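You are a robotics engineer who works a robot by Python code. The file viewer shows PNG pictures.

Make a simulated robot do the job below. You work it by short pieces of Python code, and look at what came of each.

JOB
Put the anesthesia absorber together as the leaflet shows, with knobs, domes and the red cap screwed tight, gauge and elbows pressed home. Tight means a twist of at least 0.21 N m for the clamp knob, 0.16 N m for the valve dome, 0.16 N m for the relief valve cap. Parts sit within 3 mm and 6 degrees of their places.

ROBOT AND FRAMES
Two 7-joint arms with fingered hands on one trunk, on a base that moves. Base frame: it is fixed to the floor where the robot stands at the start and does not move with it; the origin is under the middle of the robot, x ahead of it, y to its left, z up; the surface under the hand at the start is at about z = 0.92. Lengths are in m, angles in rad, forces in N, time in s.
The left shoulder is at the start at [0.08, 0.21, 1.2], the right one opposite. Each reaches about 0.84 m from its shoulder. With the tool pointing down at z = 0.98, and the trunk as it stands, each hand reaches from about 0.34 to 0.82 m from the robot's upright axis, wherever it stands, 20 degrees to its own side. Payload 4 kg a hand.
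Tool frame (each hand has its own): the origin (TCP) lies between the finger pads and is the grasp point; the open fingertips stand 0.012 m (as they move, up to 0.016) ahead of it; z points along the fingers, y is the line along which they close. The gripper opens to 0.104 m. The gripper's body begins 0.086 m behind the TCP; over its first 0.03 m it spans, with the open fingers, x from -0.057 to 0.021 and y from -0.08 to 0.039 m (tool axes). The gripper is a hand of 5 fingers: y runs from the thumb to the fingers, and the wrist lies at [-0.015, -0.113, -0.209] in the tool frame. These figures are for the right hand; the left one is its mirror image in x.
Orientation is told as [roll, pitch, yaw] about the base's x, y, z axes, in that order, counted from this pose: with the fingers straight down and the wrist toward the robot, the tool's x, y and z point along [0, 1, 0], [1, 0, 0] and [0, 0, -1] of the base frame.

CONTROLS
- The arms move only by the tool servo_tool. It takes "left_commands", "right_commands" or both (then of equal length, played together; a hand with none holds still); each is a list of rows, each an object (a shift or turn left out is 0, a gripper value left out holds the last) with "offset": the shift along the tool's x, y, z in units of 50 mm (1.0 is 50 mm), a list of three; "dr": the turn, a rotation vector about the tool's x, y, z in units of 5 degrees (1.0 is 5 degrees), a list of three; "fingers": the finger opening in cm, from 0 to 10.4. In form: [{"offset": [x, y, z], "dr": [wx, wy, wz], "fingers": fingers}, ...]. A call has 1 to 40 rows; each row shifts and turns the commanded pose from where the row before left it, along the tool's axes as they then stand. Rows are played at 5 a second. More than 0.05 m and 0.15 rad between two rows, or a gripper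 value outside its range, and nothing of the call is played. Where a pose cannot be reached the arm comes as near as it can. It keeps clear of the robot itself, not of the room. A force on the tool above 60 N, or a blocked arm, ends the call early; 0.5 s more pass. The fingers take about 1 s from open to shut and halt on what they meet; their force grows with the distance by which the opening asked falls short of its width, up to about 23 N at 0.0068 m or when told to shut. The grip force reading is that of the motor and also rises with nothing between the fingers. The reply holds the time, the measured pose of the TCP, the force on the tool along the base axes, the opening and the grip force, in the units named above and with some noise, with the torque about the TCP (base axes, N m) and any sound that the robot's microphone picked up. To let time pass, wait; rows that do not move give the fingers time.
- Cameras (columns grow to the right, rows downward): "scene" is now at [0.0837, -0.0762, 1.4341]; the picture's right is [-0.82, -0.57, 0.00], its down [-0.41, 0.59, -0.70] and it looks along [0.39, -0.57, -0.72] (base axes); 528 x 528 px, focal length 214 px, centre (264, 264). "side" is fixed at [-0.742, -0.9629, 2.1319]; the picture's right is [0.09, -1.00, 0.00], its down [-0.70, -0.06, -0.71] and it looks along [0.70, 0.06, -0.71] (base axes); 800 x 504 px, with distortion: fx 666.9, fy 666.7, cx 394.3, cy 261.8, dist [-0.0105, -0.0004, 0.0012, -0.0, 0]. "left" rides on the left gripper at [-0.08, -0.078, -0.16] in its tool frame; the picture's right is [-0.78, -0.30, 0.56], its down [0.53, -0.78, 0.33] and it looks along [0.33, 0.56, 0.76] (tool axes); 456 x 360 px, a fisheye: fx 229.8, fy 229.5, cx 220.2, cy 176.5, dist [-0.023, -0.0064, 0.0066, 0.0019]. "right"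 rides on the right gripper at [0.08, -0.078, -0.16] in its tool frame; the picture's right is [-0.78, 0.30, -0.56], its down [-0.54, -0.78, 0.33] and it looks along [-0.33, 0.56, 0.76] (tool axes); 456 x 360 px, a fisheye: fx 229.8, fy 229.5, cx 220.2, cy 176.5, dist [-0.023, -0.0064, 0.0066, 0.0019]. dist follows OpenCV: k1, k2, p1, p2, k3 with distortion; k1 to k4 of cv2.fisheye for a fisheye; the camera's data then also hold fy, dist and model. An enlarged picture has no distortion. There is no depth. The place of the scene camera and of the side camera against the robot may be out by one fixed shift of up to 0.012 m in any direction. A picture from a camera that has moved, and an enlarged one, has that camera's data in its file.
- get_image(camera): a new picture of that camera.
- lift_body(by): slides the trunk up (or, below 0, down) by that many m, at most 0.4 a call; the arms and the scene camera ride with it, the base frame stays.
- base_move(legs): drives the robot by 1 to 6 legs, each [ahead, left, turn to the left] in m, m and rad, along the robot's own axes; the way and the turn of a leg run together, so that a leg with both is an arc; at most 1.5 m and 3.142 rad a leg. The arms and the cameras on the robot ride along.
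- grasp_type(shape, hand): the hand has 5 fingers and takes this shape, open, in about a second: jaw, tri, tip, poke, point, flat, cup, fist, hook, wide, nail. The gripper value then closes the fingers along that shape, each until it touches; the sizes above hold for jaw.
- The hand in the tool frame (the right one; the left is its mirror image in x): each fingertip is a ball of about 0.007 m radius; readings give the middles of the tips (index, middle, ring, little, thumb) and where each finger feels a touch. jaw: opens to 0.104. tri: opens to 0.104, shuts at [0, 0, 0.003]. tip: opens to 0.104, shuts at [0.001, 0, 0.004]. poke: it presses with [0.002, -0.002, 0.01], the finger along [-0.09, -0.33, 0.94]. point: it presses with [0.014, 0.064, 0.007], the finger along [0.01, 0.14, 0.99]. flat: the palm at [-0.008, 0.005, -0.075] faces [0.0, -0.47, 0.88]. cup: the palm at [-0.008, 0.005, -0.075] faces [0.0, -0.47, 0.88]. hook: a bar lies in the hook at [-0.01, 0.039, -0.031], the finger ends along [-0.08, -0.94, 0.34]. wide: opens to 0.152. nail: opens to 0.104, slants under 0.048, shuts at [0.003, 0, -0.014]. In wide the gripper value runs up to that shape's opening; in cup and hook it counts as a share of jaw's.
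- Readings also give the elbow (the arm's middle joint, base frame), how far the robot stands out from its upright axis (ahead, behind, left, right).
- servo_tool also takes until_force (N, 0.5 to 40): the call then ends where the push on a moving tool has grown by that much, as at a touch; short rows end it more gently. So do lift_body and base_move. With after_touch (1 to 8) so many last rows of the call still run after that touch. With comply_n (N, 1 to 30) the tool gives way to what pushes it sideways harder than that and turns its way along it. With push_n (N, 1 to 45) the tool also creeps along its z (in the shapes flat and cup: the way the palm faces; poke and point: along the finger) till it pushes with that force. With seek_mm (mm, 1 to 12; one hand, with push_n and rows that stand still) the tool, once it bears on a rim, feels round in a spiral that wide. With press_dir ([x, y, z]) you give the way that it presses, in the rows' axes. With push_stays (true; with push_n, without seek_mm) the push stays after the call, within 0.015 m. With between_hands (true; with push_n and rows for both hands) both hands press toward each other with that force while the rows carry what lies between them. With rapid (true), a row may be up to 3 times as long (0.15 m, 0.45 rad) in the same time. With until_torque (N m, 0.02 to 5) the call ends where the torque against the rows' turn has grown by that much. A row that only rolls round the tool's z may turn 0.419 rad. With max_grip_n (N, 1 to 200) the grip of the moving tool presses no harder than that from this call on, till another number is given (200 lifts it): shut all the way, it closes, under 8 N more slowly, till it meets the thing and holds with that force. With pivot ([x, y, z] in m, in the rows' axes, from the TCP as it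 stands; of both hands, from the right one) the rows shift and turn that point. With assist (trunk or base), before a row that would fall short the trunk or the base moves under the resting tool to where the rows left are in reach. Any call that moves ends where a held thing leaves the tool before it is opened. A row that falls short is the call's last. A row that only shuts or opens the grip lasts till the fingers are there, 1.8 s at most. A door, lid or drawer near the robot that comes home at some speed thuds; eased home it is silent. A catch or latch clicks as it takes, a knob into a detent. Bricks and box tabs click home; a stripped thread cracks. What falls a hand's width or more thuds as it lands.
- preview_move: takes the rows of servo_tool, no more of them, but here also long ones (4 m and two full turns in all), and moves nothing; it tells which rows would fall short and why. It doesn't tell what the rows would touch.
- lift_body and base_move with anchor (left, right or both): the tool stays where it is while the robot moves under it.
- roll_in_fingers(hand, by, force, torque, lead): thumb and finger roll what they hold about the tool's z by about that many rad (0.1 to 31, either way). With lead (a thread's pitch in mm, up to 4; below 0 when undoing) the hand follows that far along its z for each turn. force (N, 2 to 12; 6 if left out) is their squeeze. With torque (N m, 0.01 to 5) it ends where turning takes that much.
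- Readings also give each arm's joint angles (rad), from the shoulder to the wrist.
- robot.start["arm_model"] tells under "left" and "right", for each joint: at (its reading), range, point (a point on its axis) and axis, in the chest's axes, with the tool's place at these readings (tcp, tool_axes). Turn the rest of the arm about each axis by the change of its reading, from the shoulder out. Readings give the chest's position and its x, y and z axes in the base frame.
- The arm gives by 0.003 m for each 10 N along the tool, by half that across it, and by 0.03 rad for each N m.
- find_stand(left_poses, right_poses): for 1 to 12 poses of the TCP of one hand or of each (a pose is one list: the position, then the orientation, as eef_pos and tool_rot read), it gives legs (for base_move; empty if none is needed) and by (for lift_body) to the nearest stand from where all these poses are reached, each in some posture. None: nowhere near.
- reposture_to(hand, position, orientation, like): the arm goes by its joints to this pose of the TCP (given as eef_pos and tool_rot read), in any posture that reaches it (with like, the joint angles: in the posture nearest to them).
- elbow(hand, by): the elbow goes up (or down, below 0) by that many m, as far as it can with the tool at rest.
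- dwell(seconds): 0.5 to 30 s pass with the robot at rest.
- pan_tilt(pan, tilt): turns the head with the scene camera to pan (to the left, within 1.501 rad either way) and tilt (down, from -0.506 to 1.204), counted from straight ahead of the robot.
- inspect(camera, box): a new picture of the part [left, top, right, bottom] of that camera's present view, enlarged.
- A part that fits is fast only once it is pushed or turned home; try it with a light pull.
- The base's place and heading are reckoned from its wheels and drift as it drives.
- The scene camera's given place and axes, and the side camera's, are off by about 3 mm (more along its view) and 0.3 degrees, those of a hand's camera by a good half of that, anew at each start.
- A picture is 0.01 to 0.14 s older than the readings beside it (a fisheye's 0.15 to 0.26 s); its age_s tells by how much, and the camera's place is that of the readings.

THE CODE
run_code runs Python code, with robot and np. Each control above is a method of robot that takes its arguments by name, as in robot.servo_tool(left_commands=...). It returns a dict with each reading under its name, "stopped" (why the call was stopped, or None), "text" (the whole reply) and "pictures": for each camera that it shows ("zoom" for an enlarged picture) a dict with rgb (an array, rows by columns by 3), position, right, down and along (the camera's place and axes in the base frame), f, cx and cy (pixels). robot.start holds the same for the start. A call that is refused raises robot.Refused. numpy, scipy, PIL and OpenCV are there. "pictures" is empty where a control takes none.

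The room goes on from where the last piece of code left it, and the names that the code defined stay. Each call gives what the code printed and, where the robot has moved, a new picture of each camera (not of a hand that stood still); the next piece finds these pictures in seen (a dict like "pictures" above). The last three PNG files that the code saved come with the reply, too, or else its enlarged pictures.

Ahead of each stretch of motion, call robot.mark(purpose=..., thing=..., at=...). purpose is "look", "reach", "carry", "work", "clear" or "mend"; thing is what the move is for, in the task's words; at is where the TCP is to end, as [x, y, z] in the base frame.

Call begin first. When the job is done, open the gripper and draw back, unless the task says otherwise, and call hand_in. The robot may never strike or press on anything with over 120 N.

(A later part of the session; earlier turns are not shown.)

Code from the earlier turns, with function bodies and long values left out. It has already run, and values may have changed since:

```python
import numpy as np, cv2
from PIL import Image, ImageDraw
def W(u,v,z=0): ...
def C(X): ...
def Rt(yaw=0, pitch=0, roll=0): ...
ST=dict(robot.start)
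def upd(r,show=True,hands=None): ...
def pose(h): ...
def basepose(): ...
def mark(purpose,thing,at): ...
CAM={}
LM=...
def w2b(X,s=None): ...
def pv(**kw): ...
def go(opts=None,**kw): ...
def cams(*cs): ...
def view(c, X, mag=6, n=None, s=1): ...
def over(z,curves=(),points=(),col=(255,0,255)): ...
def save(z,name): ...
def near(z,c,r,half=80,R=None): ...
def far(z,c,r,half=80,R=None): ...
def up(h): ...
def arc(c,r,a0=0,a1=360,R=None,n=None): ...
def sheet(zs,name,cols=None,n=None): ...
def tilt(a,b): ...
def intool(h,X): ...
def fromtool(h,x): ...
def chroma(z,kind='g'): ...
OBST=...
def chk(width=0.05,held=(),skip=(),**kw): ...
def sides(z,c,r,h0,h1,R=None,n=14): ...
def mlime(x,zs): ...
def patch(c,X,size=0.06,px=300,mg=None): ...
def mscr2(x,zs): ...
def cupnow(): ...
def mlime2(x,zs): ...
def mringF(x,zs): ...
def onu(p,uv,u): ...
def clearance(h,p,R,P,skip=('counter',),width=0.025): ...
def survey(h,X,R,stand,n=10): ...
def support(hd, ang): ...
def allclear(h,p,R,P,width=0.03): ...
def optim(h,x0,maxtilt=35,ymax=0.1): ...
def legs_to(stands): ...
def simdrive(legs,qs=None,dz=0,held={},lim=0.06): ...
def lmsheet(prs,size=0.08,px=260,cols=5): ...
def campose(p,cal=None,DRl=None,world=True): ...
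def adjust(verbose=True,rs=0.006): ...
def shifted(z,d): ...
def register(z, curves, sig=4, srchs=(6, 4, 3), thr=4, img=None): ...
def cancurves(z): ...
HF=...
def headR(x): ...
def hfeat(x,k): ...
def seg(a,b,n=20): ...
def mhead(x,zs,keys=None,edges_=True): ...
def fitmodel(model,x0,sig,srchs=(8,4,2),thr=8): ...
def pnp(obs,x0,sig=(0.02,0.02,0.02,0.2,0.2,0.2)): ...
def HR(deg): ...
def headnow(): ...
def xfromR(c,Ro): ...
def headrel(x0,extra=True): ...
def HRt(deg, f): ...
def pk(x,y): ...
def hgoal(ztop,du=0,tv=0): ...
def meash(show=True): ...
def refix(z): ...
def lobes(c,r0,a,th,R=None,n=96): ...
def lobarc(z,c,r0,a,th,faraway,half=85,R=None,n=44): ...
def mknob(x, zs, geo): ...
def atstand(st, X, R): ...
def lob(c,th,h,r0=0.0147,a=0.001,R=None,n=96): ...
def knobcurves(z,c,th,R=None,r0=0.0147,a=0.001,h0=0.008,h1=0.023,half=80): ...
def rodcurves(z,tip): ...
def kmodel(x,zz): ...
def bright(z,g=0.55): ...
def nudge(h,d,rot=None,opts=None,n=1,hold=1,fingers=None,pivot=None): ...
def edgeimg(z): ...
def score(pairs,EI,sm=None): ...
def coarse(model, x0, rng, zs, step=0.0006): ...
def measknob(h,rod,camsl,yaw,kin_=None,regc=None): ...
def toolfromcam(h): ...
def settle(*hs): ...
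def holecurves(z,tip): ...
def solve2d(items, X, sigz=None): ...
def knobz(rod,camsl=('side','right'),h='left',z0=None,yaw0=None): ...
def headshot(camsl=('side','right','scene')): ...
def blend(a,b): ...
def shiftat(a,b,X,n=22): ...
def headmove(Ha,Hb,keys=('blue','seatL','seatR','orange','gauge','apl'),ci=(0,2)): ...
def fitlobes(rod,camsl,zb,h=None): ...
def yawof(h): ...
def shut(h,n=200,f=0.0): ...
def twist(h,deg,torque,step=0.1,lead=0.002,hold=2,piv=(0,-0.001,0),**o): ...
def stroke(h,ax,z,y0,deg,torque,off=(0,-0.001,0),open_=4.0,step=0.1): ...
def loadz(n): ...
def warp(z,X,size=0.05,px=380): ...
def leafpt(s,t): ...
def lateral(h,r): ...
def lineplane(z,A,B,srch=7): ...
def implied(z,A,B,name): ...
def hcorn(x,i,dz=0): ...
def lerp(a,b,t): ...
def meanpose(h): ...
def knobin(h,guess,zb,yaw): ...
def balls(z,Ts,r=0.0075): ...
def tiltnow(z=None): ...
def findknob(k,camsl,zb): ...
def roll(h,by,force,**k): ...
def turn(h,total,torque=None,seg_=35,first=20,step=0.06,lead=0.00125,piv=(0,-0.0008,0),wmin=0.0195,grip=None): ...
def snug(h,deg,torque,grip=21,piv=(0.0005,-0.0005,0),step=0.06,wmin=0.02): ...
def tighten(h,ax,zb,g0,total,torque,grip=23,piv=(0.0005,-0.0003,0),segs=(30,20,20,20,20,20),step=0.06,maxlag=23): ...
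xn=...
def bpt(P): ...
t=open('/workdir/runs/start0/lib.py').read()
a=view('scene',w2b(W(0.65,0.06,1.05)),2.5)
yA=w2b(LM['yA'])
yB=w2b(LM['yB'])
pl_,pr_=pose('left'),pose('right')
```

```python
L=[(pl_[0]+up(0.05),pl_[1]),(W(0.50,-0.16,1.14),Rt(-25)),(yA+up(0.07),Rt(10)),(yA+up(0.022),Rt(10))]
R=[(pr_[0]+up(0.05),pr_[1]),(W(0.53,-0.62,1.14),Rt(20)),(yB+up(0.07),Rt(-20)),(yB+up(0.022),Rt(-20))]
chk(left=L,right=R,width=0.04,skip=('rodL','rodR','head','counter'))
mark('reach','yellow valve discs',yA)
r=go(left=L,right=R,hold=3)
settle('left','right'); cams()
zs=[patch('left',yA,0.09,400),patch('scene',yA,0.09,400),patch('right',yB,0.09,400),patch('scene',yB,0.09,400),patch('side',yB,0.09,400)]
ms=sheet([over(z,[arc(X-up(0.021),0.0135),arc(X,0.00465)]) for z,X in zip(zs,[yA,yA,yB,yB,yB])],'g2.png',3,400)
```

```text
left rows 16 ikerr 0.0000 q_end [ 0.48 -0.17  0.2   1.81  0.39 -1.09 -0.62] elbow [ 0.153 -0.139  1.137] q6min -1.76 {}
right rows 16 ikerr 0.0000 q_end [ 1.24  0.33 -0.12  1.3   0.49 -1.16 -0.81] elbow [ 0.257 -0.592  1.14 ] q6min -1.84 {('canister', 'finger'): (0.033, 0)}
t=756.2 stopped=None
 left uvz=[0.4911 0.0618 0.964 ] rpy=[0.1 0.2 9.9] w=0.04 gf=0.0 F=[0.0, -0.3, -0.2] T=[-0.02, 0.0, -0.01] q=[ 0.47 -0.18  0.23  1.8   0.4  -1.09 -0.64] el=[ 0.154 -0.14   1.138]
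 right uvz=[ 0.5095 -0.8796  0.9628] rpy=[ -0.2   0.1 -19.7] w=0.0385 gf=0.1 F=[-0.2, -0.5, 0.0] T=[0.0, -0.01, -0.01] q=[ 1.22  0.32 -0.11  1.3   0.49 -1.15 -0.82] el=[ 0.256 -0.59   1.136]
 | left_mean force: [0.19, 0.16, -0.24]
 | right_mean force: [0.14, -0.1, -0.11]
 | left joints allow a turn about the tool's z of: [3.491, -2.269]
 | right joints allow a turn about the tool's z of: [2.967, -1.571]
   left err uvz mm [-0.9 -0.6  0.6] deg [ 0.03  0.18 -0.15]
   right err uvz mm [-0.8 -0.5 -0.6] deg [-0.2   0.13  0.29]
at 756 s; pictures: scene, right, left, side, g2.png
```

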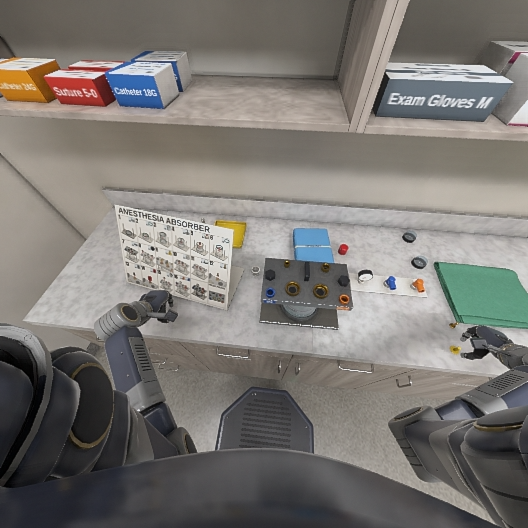

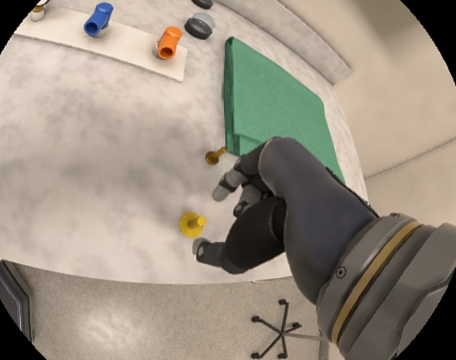

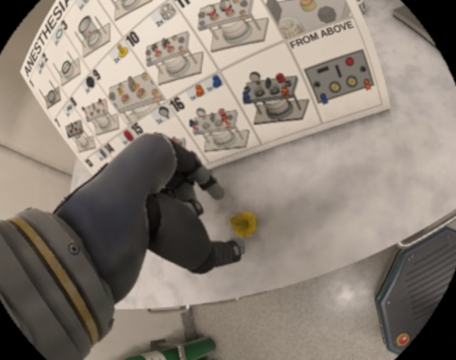

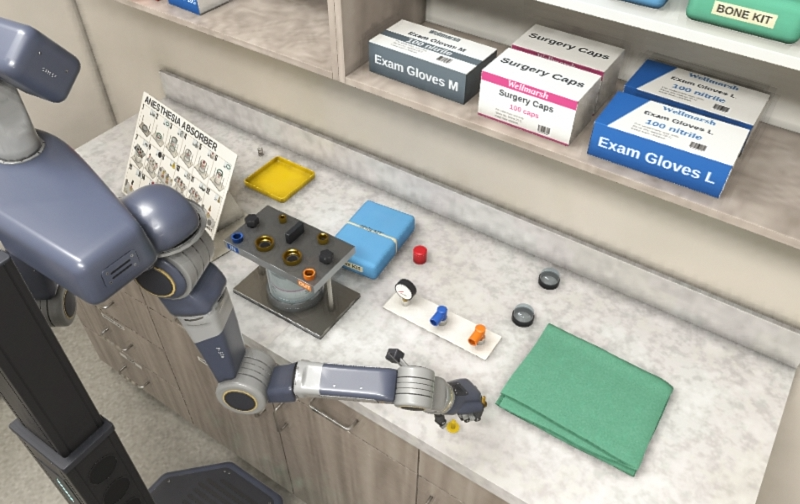

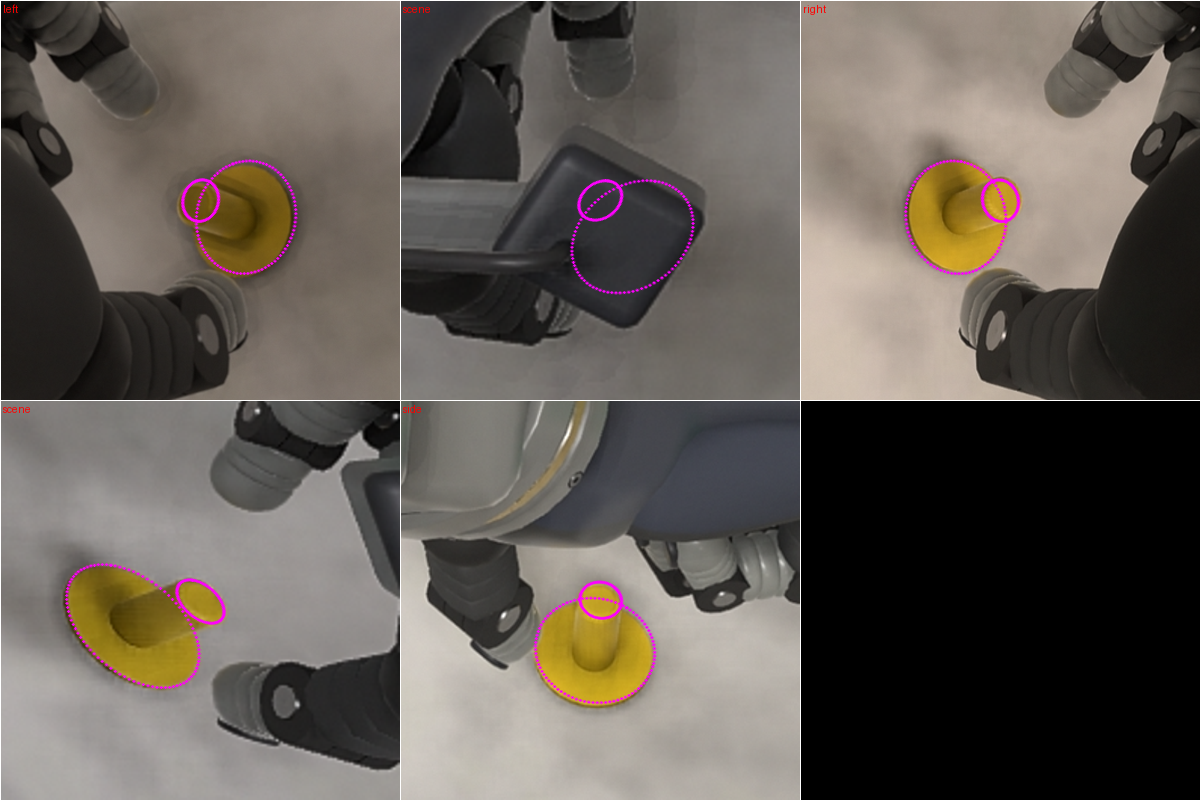

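```python
def insp(c,box,name):
    r=robot.inspect(camera=c,box=box); z=r['pictures']['zoom']; Image.fromarray(z['rgb']).resize((int(z['rgb'].shape[1]*1.6),int(z['rgb'].shape[0]*1.6)),Image.LANCZOS).save(name); return z
insp('left',[100,20,210,125],'g1.png'); insp('left',[170,60,310,165],'g2.png'); insp('left',[270,10,390,125],'g3.png');
```

```text
at 756 s; pictures: g1.png, g2.png, g3.png
```

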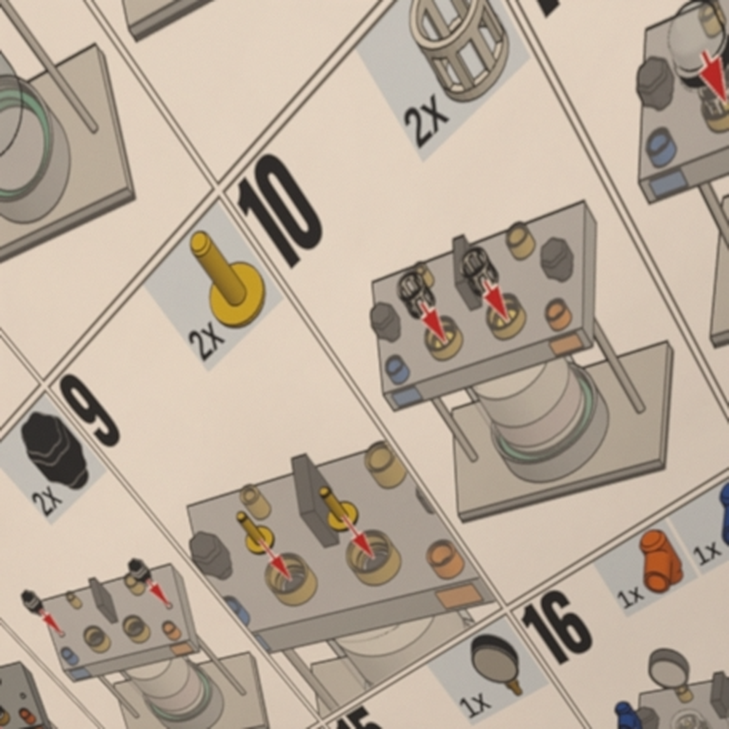

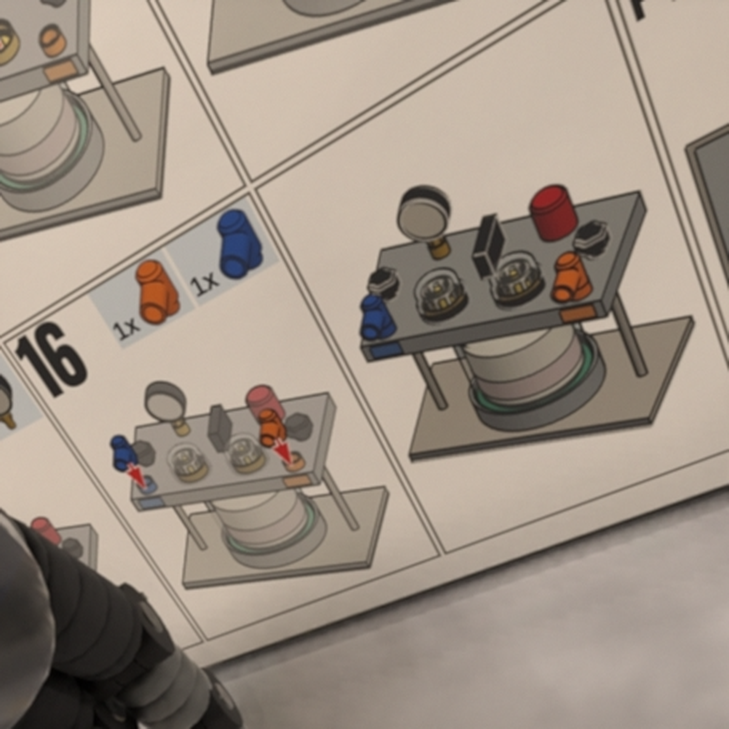

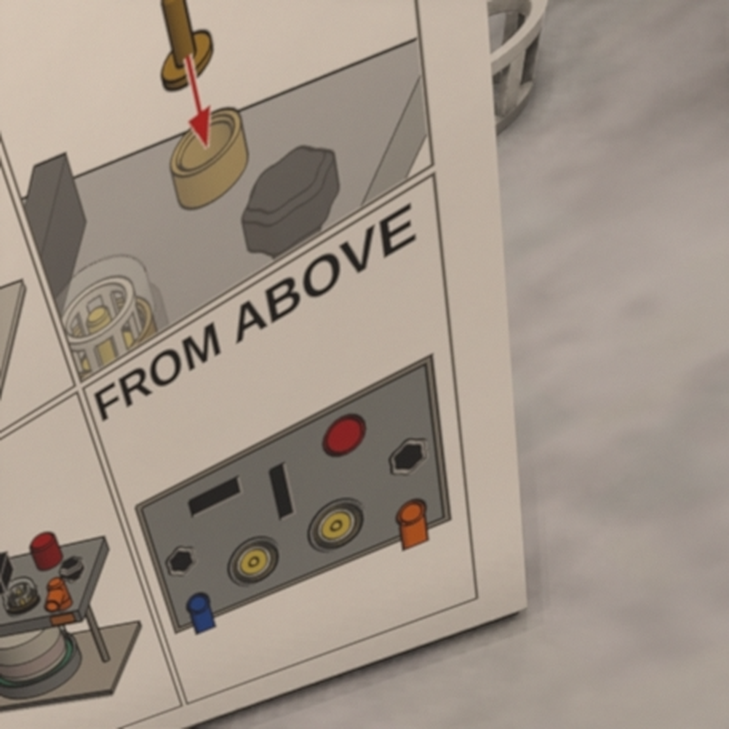

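```python
def mdisc(x,zs,R=None):
    o=[]; n=np.array([0,0,1.]) if R is None else R[:,2]
    for z in zs:
        o+=[(z,far(z,x,0.00465,85,R)),(z,near(z,x-n*0.0222,0.0135,75,R))]+[(z,P) for P in sides(z,x,0.00465,-0.012,-0.002,R)]
    return o
zl=patch('left',yA,0.06,400); zr=patch('right',yB,0.06,400)
xa,q=fitmodel(lambda x:mdisc(x,[zl]),yA,[0.003,0.003,0.0003]); print(C(xa-yA)*1000,q,intool('left',xa))
xb,q=fitmodel(lambda x:mdisc(x,[zr]),yB,[0.003,0.003,0.0003]); print(C(xb-yB)*1000,q,intool('right',xb))
print(ST['left_fingertips'],ST['right_fingertips'])
sc=patch('scene',xn[:3],0.30,528); sd=patch('side',xn[:3],0.30,528)
x6,q=fitmodel(lambda x:mhead(x,[sc,sd]),xn,[0.003,0.003,0.002,0.005,0.005,0.01],srchs=(4,2)); print(C(x6[:3]),x6[3:],q,C(xn[:3]))
zz=[over(zl,[P for _,P in mdisc(xa,[zl])]),over(zr,[P for _,P in mdisc(xb,[zr])])]
for k in('seatL','seatR'):
    zz+=[bright(patch('scene',hfeat(x6,k),0.06,400)),bright(patch('side',hfeat(x6,k),0.06,400))]
ms=sheet(zz,'g2.png',3,400)
```

```text
[-0.221   1.1079 -0.0651] (107, 0.21) [0.0004 0.0001 0.023 ]
[ 0.7171 -0.9196 -0.084 ] (103, 0.48) [0.0004 0.0008 0.0214]
[[0.0, 0.0257, 0.0037], [0.008, -0.0041, -0.0464], [0.0253, -0.0069, -0.0564], [0.0372, -0.0078, -0.0614], [0.0001, -0.0269, 0.0032]] [[0.0013, 0.0262, 0.0037], [-0.0084, -0.004, -0.0474], [-0.0252, -0.0078, -0.0553], [-0.0361, -0.0079, -0.0619], [0.0007, -0.0277, 0.0034]]
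[ 0.5993 -0.3743  1.0893] [0.0012 0.0135 0.0412] (635, 0.58) [ 0.5993 -0.3739  1.0885]
at 756 s; pictures: g2.png
```

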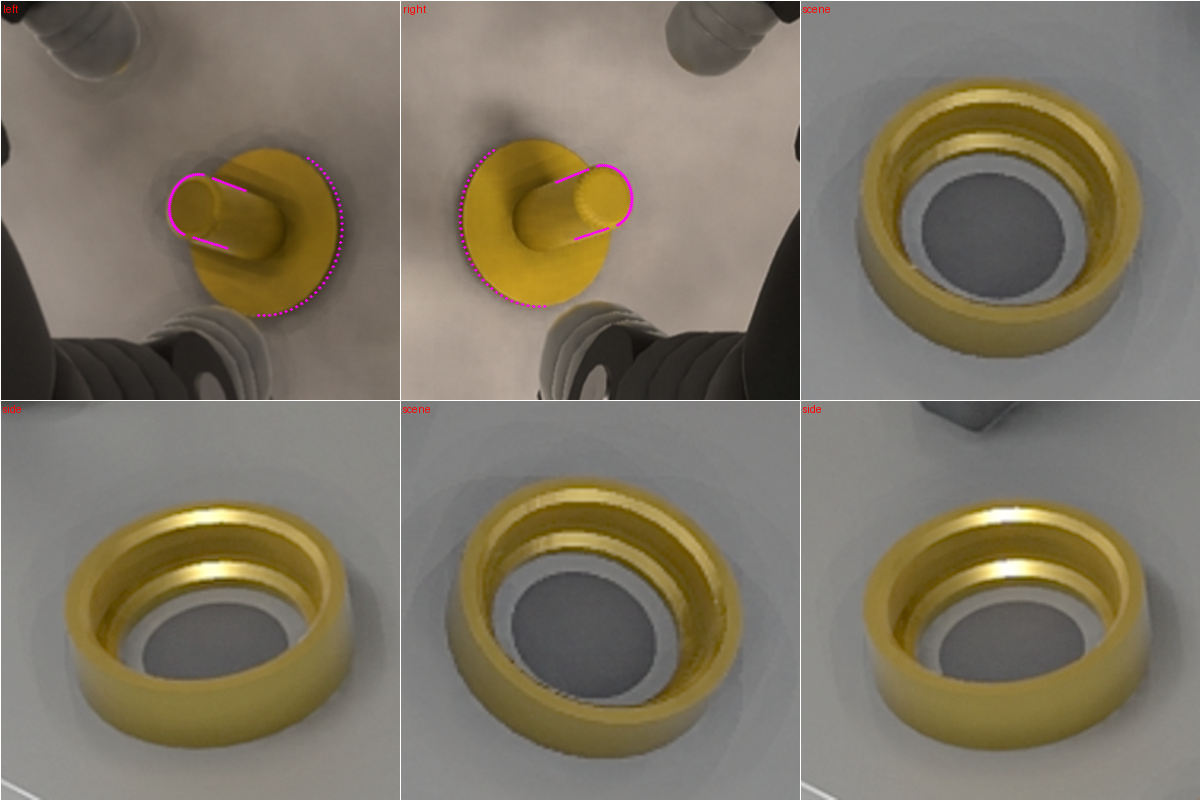

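```python
def tcpfor(h,X,rel,R=None):
    R=pose(h)[1] if R is None else R
    return np.array(X)-R@np.array(rel)
tl=tcpfor('left',xa,[-0.0003,-0.0007,-0.002]); tr=tcpfor('right',xb,[0.0007,-0.0007,-0.002])
mark('reach','yellow valve discs',tl)
r=go(left=[(tl,pose('left')[1])],right=[(tr,pose('right')[1])],v=0.012,fingers=2.2,hold=1)
settle('left','right'); print(intool('left',xa),intool('right',xb))
r=robot.servo_tool(left_commands=[{'fingers':0.0}],right_commands=[{'fingers':0.0}],max_grip_n=10); upd(r)
print(ST['left_fingertips'],ST['right_fingertips'])
```

```text
t=757.7 stopped=None
 left uvz=[0.4932 0.0632 0.9395] rpy=[0.1 0.2 9.9] w=0.0201 gf=0.0 F=[0.0, -0.5, -0.9] T=[0.01, 0.01, -0.01] q=[ 0.46 -0.18  0.23  1.72  0.42 -1.01 -0.67] el=[ 0.151 -0.138  1.14 ]
 right uvz=[ 0.5109 -0.8802  0.9387] rpy=[  0.1  -0.1 -19.9] w=0.0212 gf=0.0 F=[0.4, 0.2, -0.7] T=[-0.01, -0.02, -0.03] q=[ 1.22  0.32 -0.1   1.23  0.51 -1.08 -0.86] el=[ 0.253 -0.593  1.135]
 | left joints allow a turn about the tool's z of: [3.316, -2.443]
 | right joints allow a turn about the tool's z of: [2.793, -1.396]
   left err uvz mm [ 0.7 -0.7  0.2] deg [ 0. -0.  0.]
   right err uvz mm [-0.6  0.7 -0.6] deg [ 0.23 -0.2  -0.23]
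[-0.0001 -0.0007 -0.0021] [-0.0007  0.0002 -0.0019]
t=759.2 stopped=None
 left uvz=[0.4932 0.0632 0.9396] rpy=[0.1 0.2 9.9] w=0.0066 gf=4.4 F=[-1.0, -0.6, 0.8] T=[0.0, 0.0, 0.01] q=[ 0.46 -0.18  0.23  1.72  0.42 -1.01 -0.67] el=[ 0.151 -0.138  1.14 ]
 right uvz=[ 0.5109 -0.8802  0.9386] rpy=[  0.1  -0.1 -19.9] w=0.0071 gf=9.7 F=[0.5, 0.3, 0.0] T=[0.04, 0.02, -0.04] q=[ 1.22  0.32 -0.1   1.23  0.51 -1.08 -0.86] el=[ 0.253 -0.593  1.135]
 | left_mean force: [-0.22, -0.23, 0.21]
 | left_touch: [[0.0014, 0.0044, 0.0044], -, -, -, [0.0003, -0.0043, 0.0032]]
 | right_mean force: [0.03, 0.07, 0.01]
 | right_touch: [[0.001, 0.0044, 0.0038], -, -, -, [0.0, -0.004, 0.0041]]
 | left joints allow a turn about the tool's z of: [3.316, -2.443]
 | right joints allow a turn about the tool's z of: [2.793, -1.396]
[[-0.0013, 0.01, 0.0042], [0.0081, -0.0037, -0.053], [0.0256, -0.0069, -0.06], [0.0362, -0.0076, -0.066], [-0.0006, -0.0105, 0.0028]] [[0.0007, 0.0105, 0.0043], [-0.0092, -0.0035, -0.0516], [-0.0236, -0.0077, -0.0604], [-0.0351, -0.008, -0.0655], [0.0002, -0.0101, 0.0014]]
at 759 s; pictures: scene, right, left, side
```

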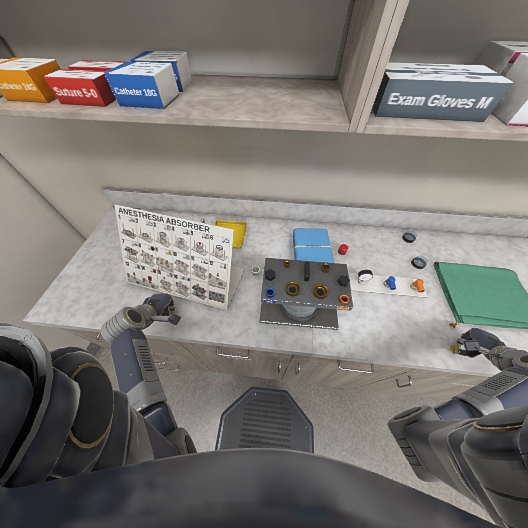

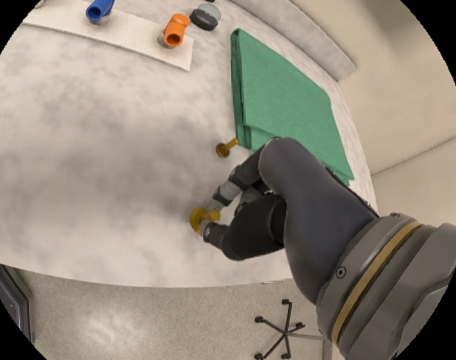

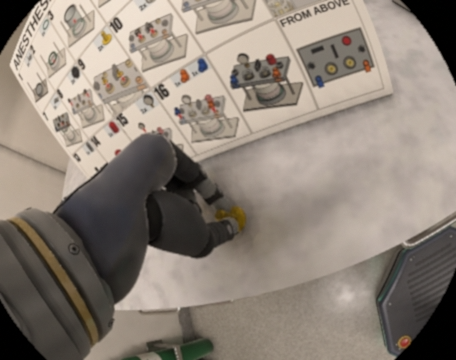

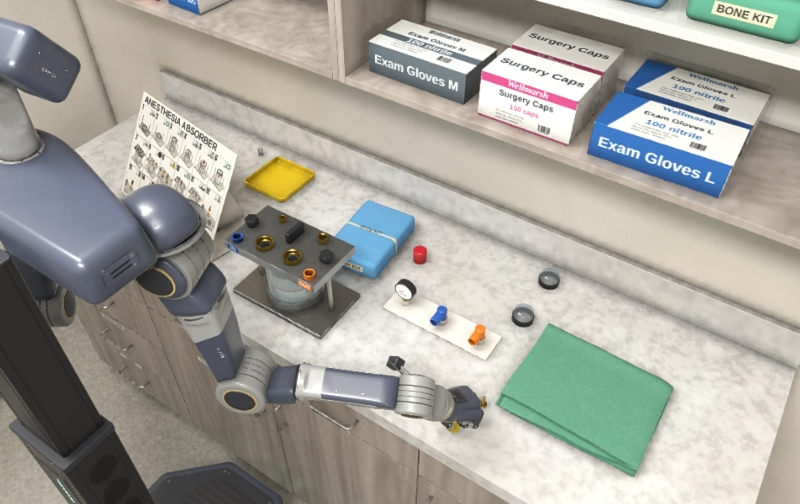

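```python
xh=xn.copy()
sL=hfeat(xh,'seatL'); sR=hfeat(xh,'seatR'); print(C(sL),C(sR))
settle('left','right'); pl_,pr_=pose('left'),pose('right')
L=[(pl_[0]+up(0.06),pl_[1]),(W(0.49,-0.12,1.15),Rt(-15)),(sL+up(0.055),Rt(-30)),(sL+up(0.028),Rt(-30))]
R=[(pr_[0]+up(0.06),pr_[1]),(W(0.52,-0.68,1.14),Rt(10)),(sR+W(-0.01,-0.10,0.055),Rt(30))]
chk(left=L,right=R,width=0.01,held=[((0,0,0.015),0.014)],skip=('rodL','rodR','counter'))
pv(left=L,right=R)
mark('carry','yellow valve discs',L[-1][0])
r=go(left=L,right=R,hold=3,v=0.035)
settle('left','right'); cams()
X=fromtool('left',[0,0,0.02])
ms=sheet([bright(patch(c,X,0.08,400)) for c in('left','right','scene','side')]+[bright(patch('right',fromtool('right',[0,0,0.01]),0.06,400))],'g2.png',3,400)
```

```text
[ 0.5602 -0.3357  1.1002] [ 0.5637 -0.4154  1.1   ]
left rows 16 ikerr 0.0000 q_end [-0.26  0.38 -0.43  1.89  0.07 -1.59  0.16] elbow [ 0.305 -0.113  1.142] q6min -1.78 {('head', 'held'): (-0.001, 16), ('head', 'finger'): (0.016, 16), ('head', 'thumb'): (0.016, 16), ('fin', 'knuckle'): (0.035, 16), ('fin', 'finger'): (0.032, 16)}
right rows 16 ikerr 0.0000 q_end [ 0.75  0.28 -0.49  2.15  0.56 -1.82 -0.42] elbow [ 0.273 -0.571  1.135] q6min -1.85 {('head', 'held'): (0.026, 16)}
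16 rows: every row is in reach
left fingertips at the last pose, as now bent (base frame): [[0.329, -0.576, 1.124], [0.33, -0.56, 1.181], [0.343, -0.548, 1.188], [0.352, -0.542, 1.194], [0.32, -0.559, 1.125]]
right fingertips at the last pose, as now bent (base frame): [[0.241, -0.72, 1.15], [0.228, -0.73, 1.206], [0.224, -0.745, 1.214], [0.223, -0.756, 1.22], [0.221, -0.721, 1.152]]
t=763.7 stopped=None
 left uvz=[ 0.561  -0.3357  1.1293] rpy=[  0.2  -0.2 -29.8] w=0.0069 gf=4.3 F=[-0.2, 0.1, 0.2] T=[0.01, -0.02, 0.02] q=[-0.27  0.35 -0.41  1.9   0.04 -1.58  0.16] el=[ 0.3   -0.112  1.14 ]
 right uvz=[ 0.5559 -0.5169  1.1539] rpy=[-0.1 -0.1 30. ] w=0.0066 gf=10.6 F=[0.4, -0.3, 0.0] T=[0.0, -0.02, -0.01] q=[ 0.76  0.26 -0.49  2.15  0.55 -1.8  -0.44] el=[ 0.264 -0.567  1.136]
 | left_mean force: [0.12, -0.22, -0.02]
 | left_touch: [[0.0, 0.0055, 0.0043], -, -, -, [-0.0005, -0.0051, 0.0021]]
 | right_mean force: [0.5, 0.09, 0.04]
 | right_touch: [[0.0019, 0.0048, 0.0042], -, -, -, [0.0011, -0.0039, 0.0031]]
 | left joints allow a turn about the tool's z of: [3.665, -1.047]
 | right joints allow a turn about the tool's z of: [1.222, -3.491]
   left err uvz mm [0.8 0.  1.1] deg [ 0.03 -0.28  0.21]
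   right err uvz mm [ 2.2 -1.5 -1.1] deg [-0.07 -0.11 -0.03]
at 764 s; pictures: scene, right, left, side, g2.png
```

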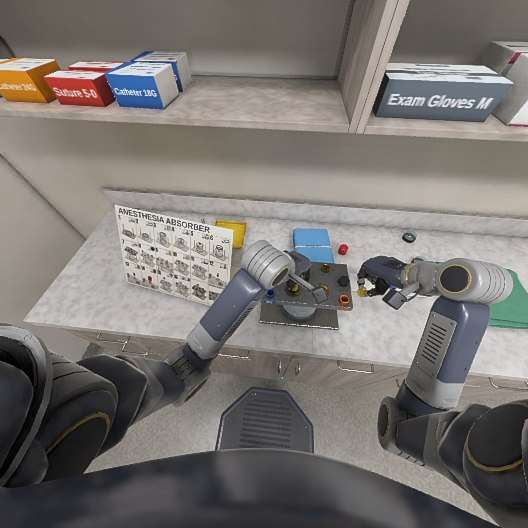

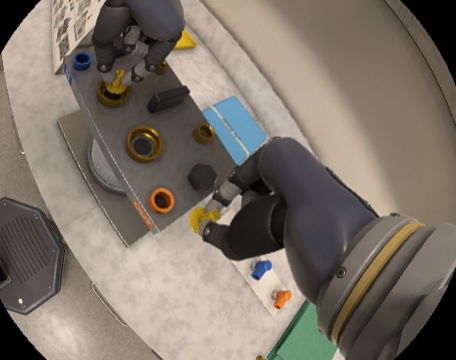

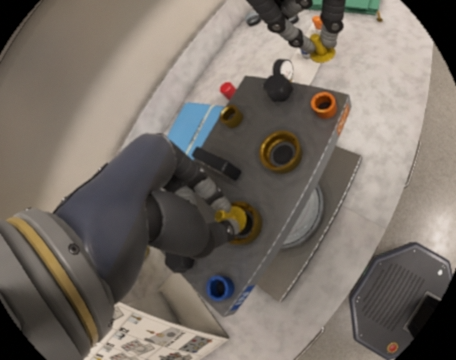

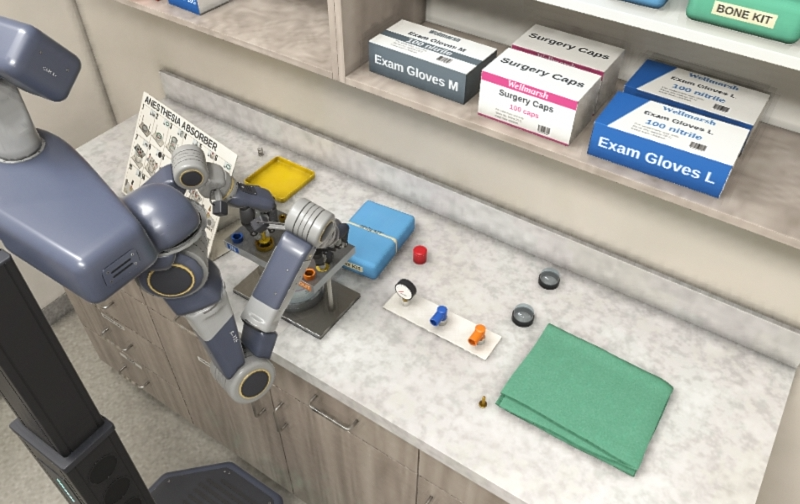

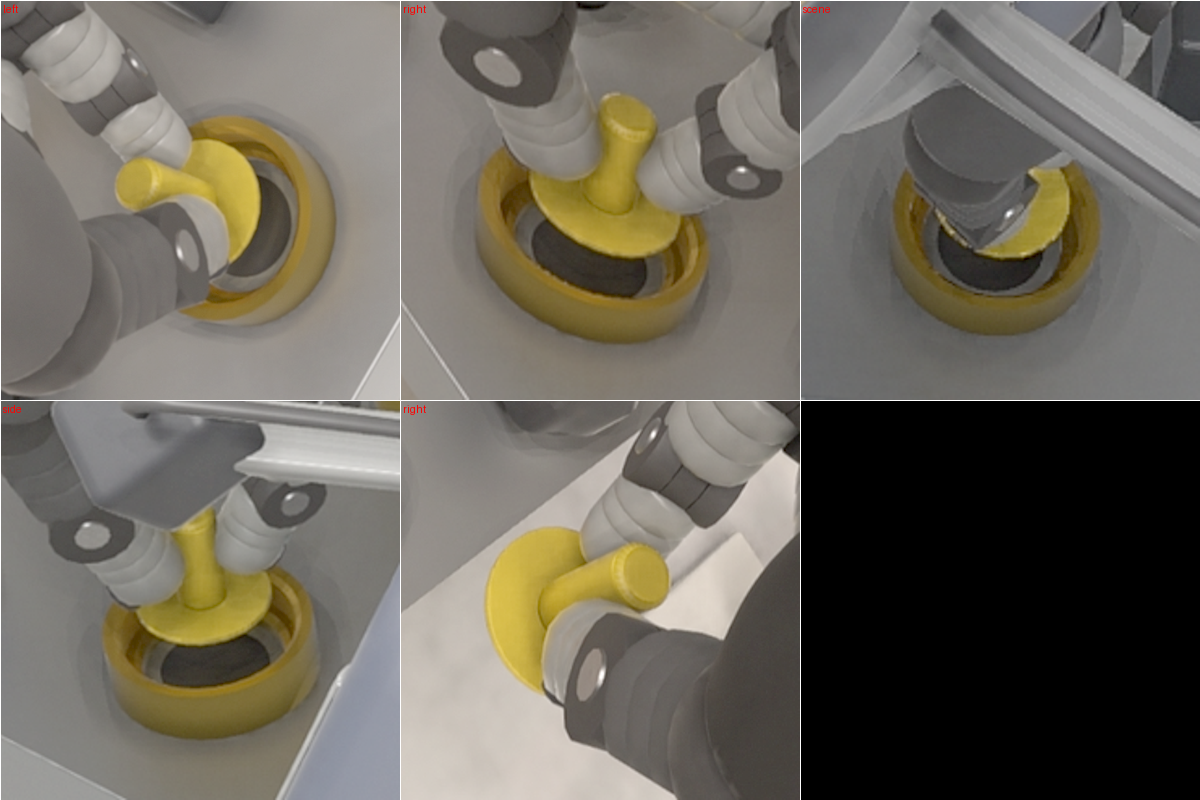

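```python
def bosscurves(k,xh_=None):
    x=xh if xh_ is None else xh_; f=HF[k]; c=hfeat(x,k)
    def cv(z): return [far(z,c,f[3],85),near(z,c-up(f[2]),f[3]+0.0003,80)]+sides(z,c,f[3],-f[2]+0.002,-0.001,n=8)
    return cv
def mdisc2(x,zs):
    R=tilt(x[3],x[4]); n=R[:,2]; c=x[:3]; o=[]
    for z in zs:
        o+=[(z,near(z,c,0.0135,85,R)),(z,far(z,c+n*0.0015,0.0135,80,R)),(z,far(z,c+n*0.0218,0.0044,80,R))]+[(z,P) for P in sides(z,c,0.00455,0.004,0.020,R)]
    return o
def discvs(h,k,cs):
    X=fromtool(h,[0,0,0.0203]); zs=[register(patch(c,X,0.08,400),bosscurves(k),sig=8,srchs=(10,5,3)) for c in cs]
    zi=[chroma(z,'y') for z in zs]
    x,q=fitmodel(lambda x:mdisc2(x,zs),np.r_[X,0,0],[0.003,0.003,0.003,0.1,0.1],srchs=(10,6,3,2))
    print('disc-seat uvz mm',(C(x[:3]-hfeat(xh,k))*1000).round(1),'tilt',np.degrees(x[3:]).round(1),q,'in tool',intool(h,x[:3]))
    sheet([over(over(bright(z),bosscurves(k)(z),col=(0,255,255)),[P for _,P in mdisc2(x,[z])]) for z in zs],'g2.png',2,400)
    return x
xd=discvs('left','seatL',('left','right','scene','side'))
```

```text
shift left [-6.9  4.8] (73, 0.41)
  shift right [ 7.4 -8.7] (77, 0.47)
  shift scene [ 0.7 -8.9] (79, 0.4)
  shift side [ 3.2 -8.4] (89, 0.5)
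disc-seat uvz mm [-0.4 -0.4  6.9] tilt [-1.5  3.7] (362, 0.36) in tool [-0.0008 -0.0007  0.0214]
at 764 s; pictures: g2.png
```

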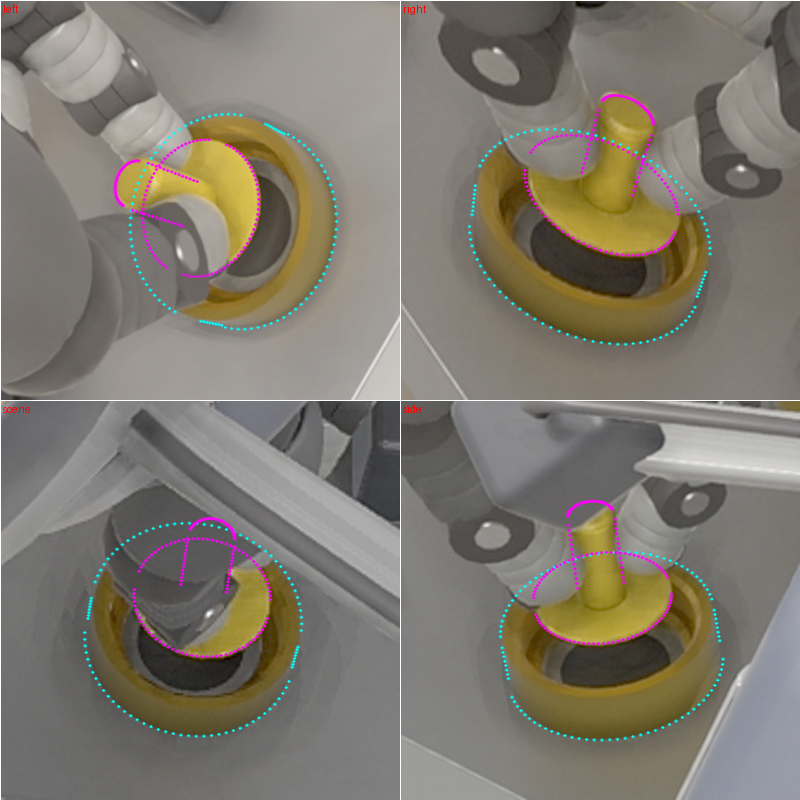

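```python
def seatpose(h,x,target,level=True):
    # tool pose that puts the held thing's point x[:3] (tilt x[3],x[4]) at target, level
    p,R=pose(h); D=tilt(x[3],x[4]).T if level else np.eye(3)
    return np.array(target)-D@(x[:3]-p), D@R
p1,R1=seatpose('left',xd,sL+up(0.001)); p2=p1-up(0.001+0.0115+0.001)
mark('carry','yellow valve disc',p2)
r=go({'until_force':2.0},left=[(p1,R1),(p2,R1)],v=0.004,w=0.05,rad=0.002,hold=2)
settle('left'); cams()
X=fromtool('left',[0,0,0.015])
ms=sheet([bright(patch(c,X,0.07,400)) for c in('left','right','scene','side')],'g2.png',2,400)
```

```text
t=765.7 stopped=None
 left uvz=[ 0.5589 -0.3367  1.1095] rpy=[  3.2  -2.5 -29.9] w=0.0058 gf=5.0 F=[-0.8, -0.1, 0.6] T=[-0.02, 0.0, 0.0] q=[-0.27  0.27 -0.44  1.9  -0.05 -1.47  0.15] el=[ 0.278 -0.106  1.135]
 | left_mean force: [-0.52, -0.35, 0.13]
 | left_touch: [[0.0001, 0.0054, 0.0025], -, -, -, [0.0008, -0.0037, 0.0024]]
 | right_mean force: [-0.02, 0.68, 0.05]
 | right_touch: [[0.0028, 0.0047, 0.0034], -, -, -, [0.0002, -0.0047, 0.0014]]
 | left joints allow a turn about the tool's z of: [3.665, -3.316]
   left err uvz mm [-0.8 -0.7  0.3] deg [-0.01  0.25  0.02]
at 766 s; pictures: scene, left, side, g2.png
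```

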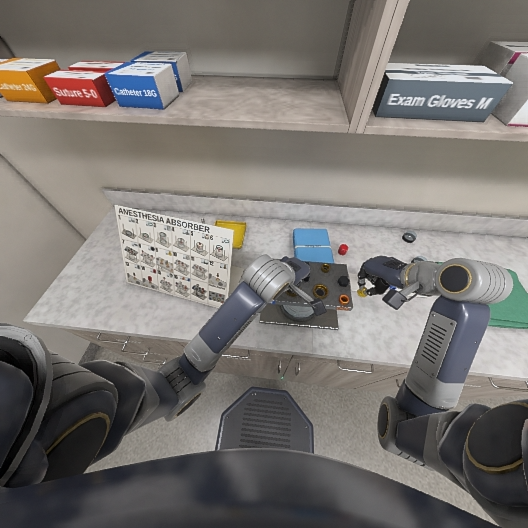

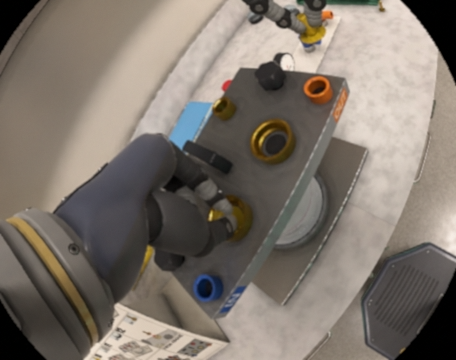

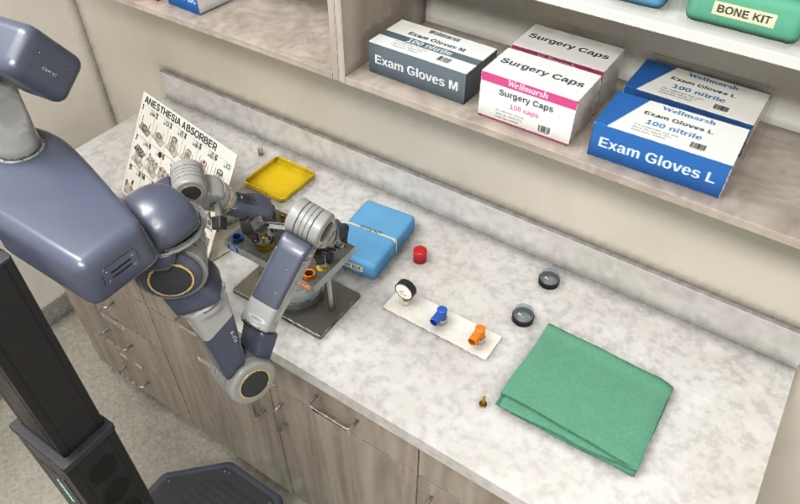

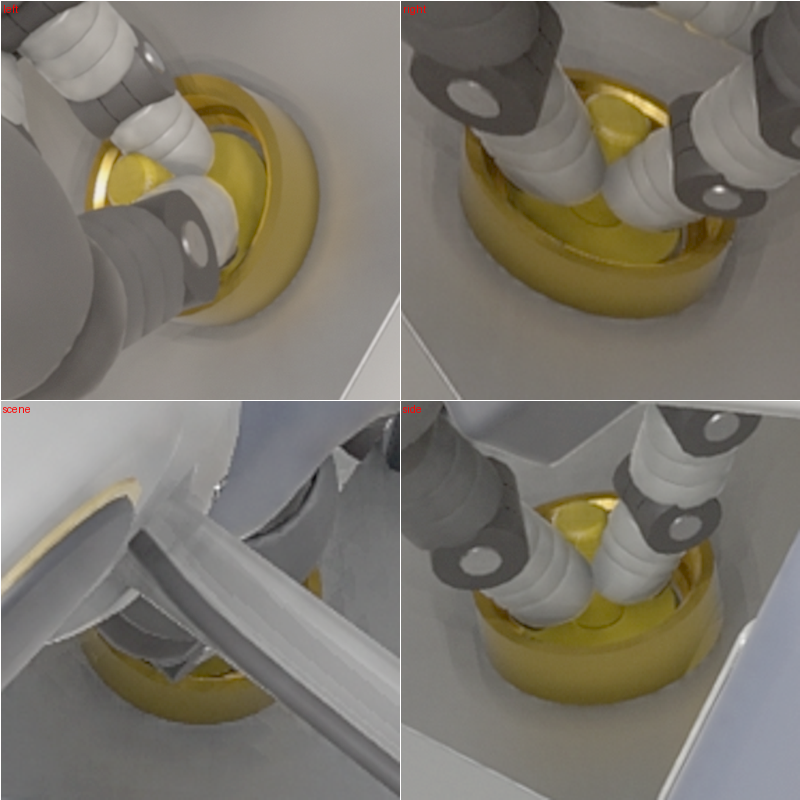

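```python
mark('clear','yellow valve disc',pose('left')[0]+up(0.04))
r=robot.servo_tool(left_commands=[{'fingers':1.6},{'offset':[0,0,0]}]); upd(r,hands=['left'])
c1=w2b(LM['cage1']); c2=w2b(LM['cage2']); print(C(c1),C(c2))
settle('left','right'); cams()
X=fromtool('left',[0,0,0.015])
ms=sheet([bright(patch(c,X,0.07,400)) for c in('left','right','scene','side')],'g2.png',2,400)
pl_=pose('left')
for y in(-20,-40,-60):
  for c_ in (c1,c2):
    L=[(pl_[0]+up(0.05),pl_[1]),(W(0.62,-0.27,1.16),Rt(y)),(c_+up(0.2),Rt(y)),(c_+up(0.0),Rt(y))]
    print(y);chk(left=L,width=0.05,skip=('rodL','rodR','counter'))
```

```text
t=767.6 stopped=stopped in row 2 (right hand): the held thing left the tool; the commanded pose is now the measured one
 left uvz=[ 0.5598 -0.3355  1.112 ] rpy=[  3.2  -2.5 -29.7] w=0.0154 gf=0.0 F=[0.6, 0.4, 6.2] T=[0.02, 0.01, 0.03] q=[-0.27  0.28 -0.44  1.9  -0.04 -1.48  0.15] el=[ 0.279 -0.107  1.137]
 | left_mean force: [0.32, -0.71, 2.3]
 | right_mean force: [-0.1, 0.34, -0.09]
 | left joints allow a turn about the tool's z of: [3.665, -3.316]
 | heard: thud
[ 0.717  -0.1974  0.941 ] [ 0.7533 -0.2696  0.9411]
-20
left rows 13 ikerr 0.0000 q_end [-0.01  0.43 -0.22  1.1   0.23 -0.89 -0.24] elbow [ 0.319 -0.093  1.149] q6min -1.67 {('head', 'knuckle'): (0.031, 0), ('head', 'finger'): (0.001, 0), ('head', 'thumb'): (-0.001, 0), ('fin', 'knuckle'): (0.021, 0), ('fin', 'finger'): (0.014, 0), ('leaflet', 'cuff'): (-0.023, 11), ('leaflet', 'palm'): (-0.01, 9), ('leaflet', 'thumb'): (0.027, 8), ('leaflet', 'wrist'): (-0.005, 13), ('leaflet', 'fore'): (0.001, 13), ('strut', 'cuff'): (-0.005, 13), ('head', 'camera'): (-0.017, 13), ('leaflet', 'camera'): (0.034, 12), ('strut', 'palm'): (0.026, 13), ('strut', 'thumb'): (0.035, 13), ('strut', 'wrist'): (0.025, 13), ('strut',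 'fore'): (0.033, 13)}
-20
left rows 14 ikerr 0.0000 q_end [-0.17  0.62 -0.27  0.84  0.17 -0.79 -0.03] elbow [ 0.369 -0.116  1.174] q6min -1.67 {('head', 'knuckle'): (0.031, 0), ('head', 'finger'): (0.001, 0), ('head', 'thumb'): (-0.001, 0), ('fin', 'knuckle'): (0.021, 0), ('fin', 'finger'): (0.014, 0), ('leaflet', 'wrist'): (0.017, 13), ('head', 'cuff'): (-0.017, 14), ('head', 'palm'): (0.026, 13), ('leaflet', 'fore'): (0.032, 14), ('head', 'camera'): (-0.021, 14), ('spay', 'knuckle'): (0.028, 14), ('spay', 'finger'): (0.032, 13), ('canister', 'camera'): (0.02, 14), ('head', 'wrist'): (0.008, 14), ('head', 'fore'): (0.018, 14), ('fin', 'camera'): (0.029, 13)}
-40
left rows 14 ikerr 0.0000 q_end [ 0.04  0.51 -0.2   0.99  0.53 -0.98 -0.76] elbow [ 0.34  -0.086  1.158] q6min -1.66 {('head', 'knuckle'): (0.031, 0), ('head', 'finger'): (0.001, 0), ('head', 'thumb'): (-0.001, 0), ('fin', 'knuckle'): (0.021, 0), ('fin', 'finger'): (0.014, 0), ('leaflet', 'cuff'): (-0.04, 11), ('leaflet', 'palm'): (0.004, 9), ('leaflet', 'thumb'): (0.016, 9), ('leaflet', 'camera'): (0.004, 14), ('leaflet', 'wrist'): (-0.027, 14), ('leaflet', 'fore'): (-0.017, 14), ('strut', 'thumb'): (0.021, 14), ('strut', 'cuff'): (-0.004, 14), ('strut', 'wrist'): (0.024, 14), ('strut', 'camera'): (0.02, 14), ('head', 'camera'): (0.018, 14), ('strut', 'fore'): (0.028, 14)}
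-40
left rows 14 ikerr 0.0000 q_end [-0.13  0.68 -0.23  0.73  0.51 -0.84 -0.62] elbow [ 0.386 -0.111  1.185] q6min -1.66 {('head', 'knuckle'): (0.031, 0), ('head', 'finger'): (0.001, 0), ('head', 'thumb'): (-0.001, 0), ('fin', 'knuckle'): (0.021, 0), ('fin', 'finger'): (0.014, 0), ('leaflet', 'wrist'): (-0.015, 12), ('leaflet', 'cuff'): (0.028, 11), ('leaflet', 'fore'): (-0.003, 12), ('head', 'cuff'): (0.008, 14), ('spay', 'finger'): (0.023, 14), ('head', 'palm'): (0.031, 12), ('head', 'camera'): (-0.018, 14), ('spay', 'knuckle'): (0.017, 14), ('head', 'wrist'): (0.027, 14), ('canister', 'camera'): (0.035, 14)}
-60
left rows 16 ikerr 0.0000 q_end [ 0.07  0.64 -0.2   0.8   0.72 -1.13 -1.19] elbow [ 0.374 -0.079  1.177] q6min -1.71 {('head', 'knuckle'): (0.031, 0), ('head', 'finger'): (0.001, 0), ('head', 'thumb'): (-0.001, 0), ('fin', 'knuckle'): (0.021, 0), ('fin', 'finger'): (0.014, 0), ('leaflet', 'thumb'): (0.008, 11), ('leaflet', 'cuff'): (-0.038, 13), ('leaflet', 'palm'): (0.007, 12), ('leaflet', 'wrist'): (-0.049, 15), ('leaflet', 'camera'): (-0.023, 16), ('leaflet', 'fore'): (-0.044, 16), ('strut', 'thumb'): (0.013, 16), ('strut', 'cuff'): (0.014, 16), ('strut', 'camera'): (0.004, 16), ('strut', 'wrist'): (0.026, 16), ('strut', 'fore'): (0.032, 16)}
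-60
left rows 16 ikerr 0.0000 q_end [-0.11  0.83 -0.2   0.49  0.76 -0.96 -1.14] elbow [ 0.419 -0.111  1.212] q6min -1.69 {('head', 'knuckle'): (0.031, 0), ('head', 'finger'): (0.001, 0), ('head', 'thumb'): (-0.001, 0), ('fin', 'knuckle'): (0.021, 0), ('fin', 'finger'): (0.014, 0), ('leaflet', 'cuff'): (0.025, 13), ('leaflet', 'fore'): (-0.03, 16), ('leaflet', 'wrist'): (-0.018, 14), ('spay', 'finger'): (0.016, 16), ('head', 'cuff'): (0.033, 16), ('head', 'camera'): (-0.013, 16), ('spay', 'knuckle'): (0.01, 16)}
at 768 s; pictures: scene, right, left, side, g2.png
```

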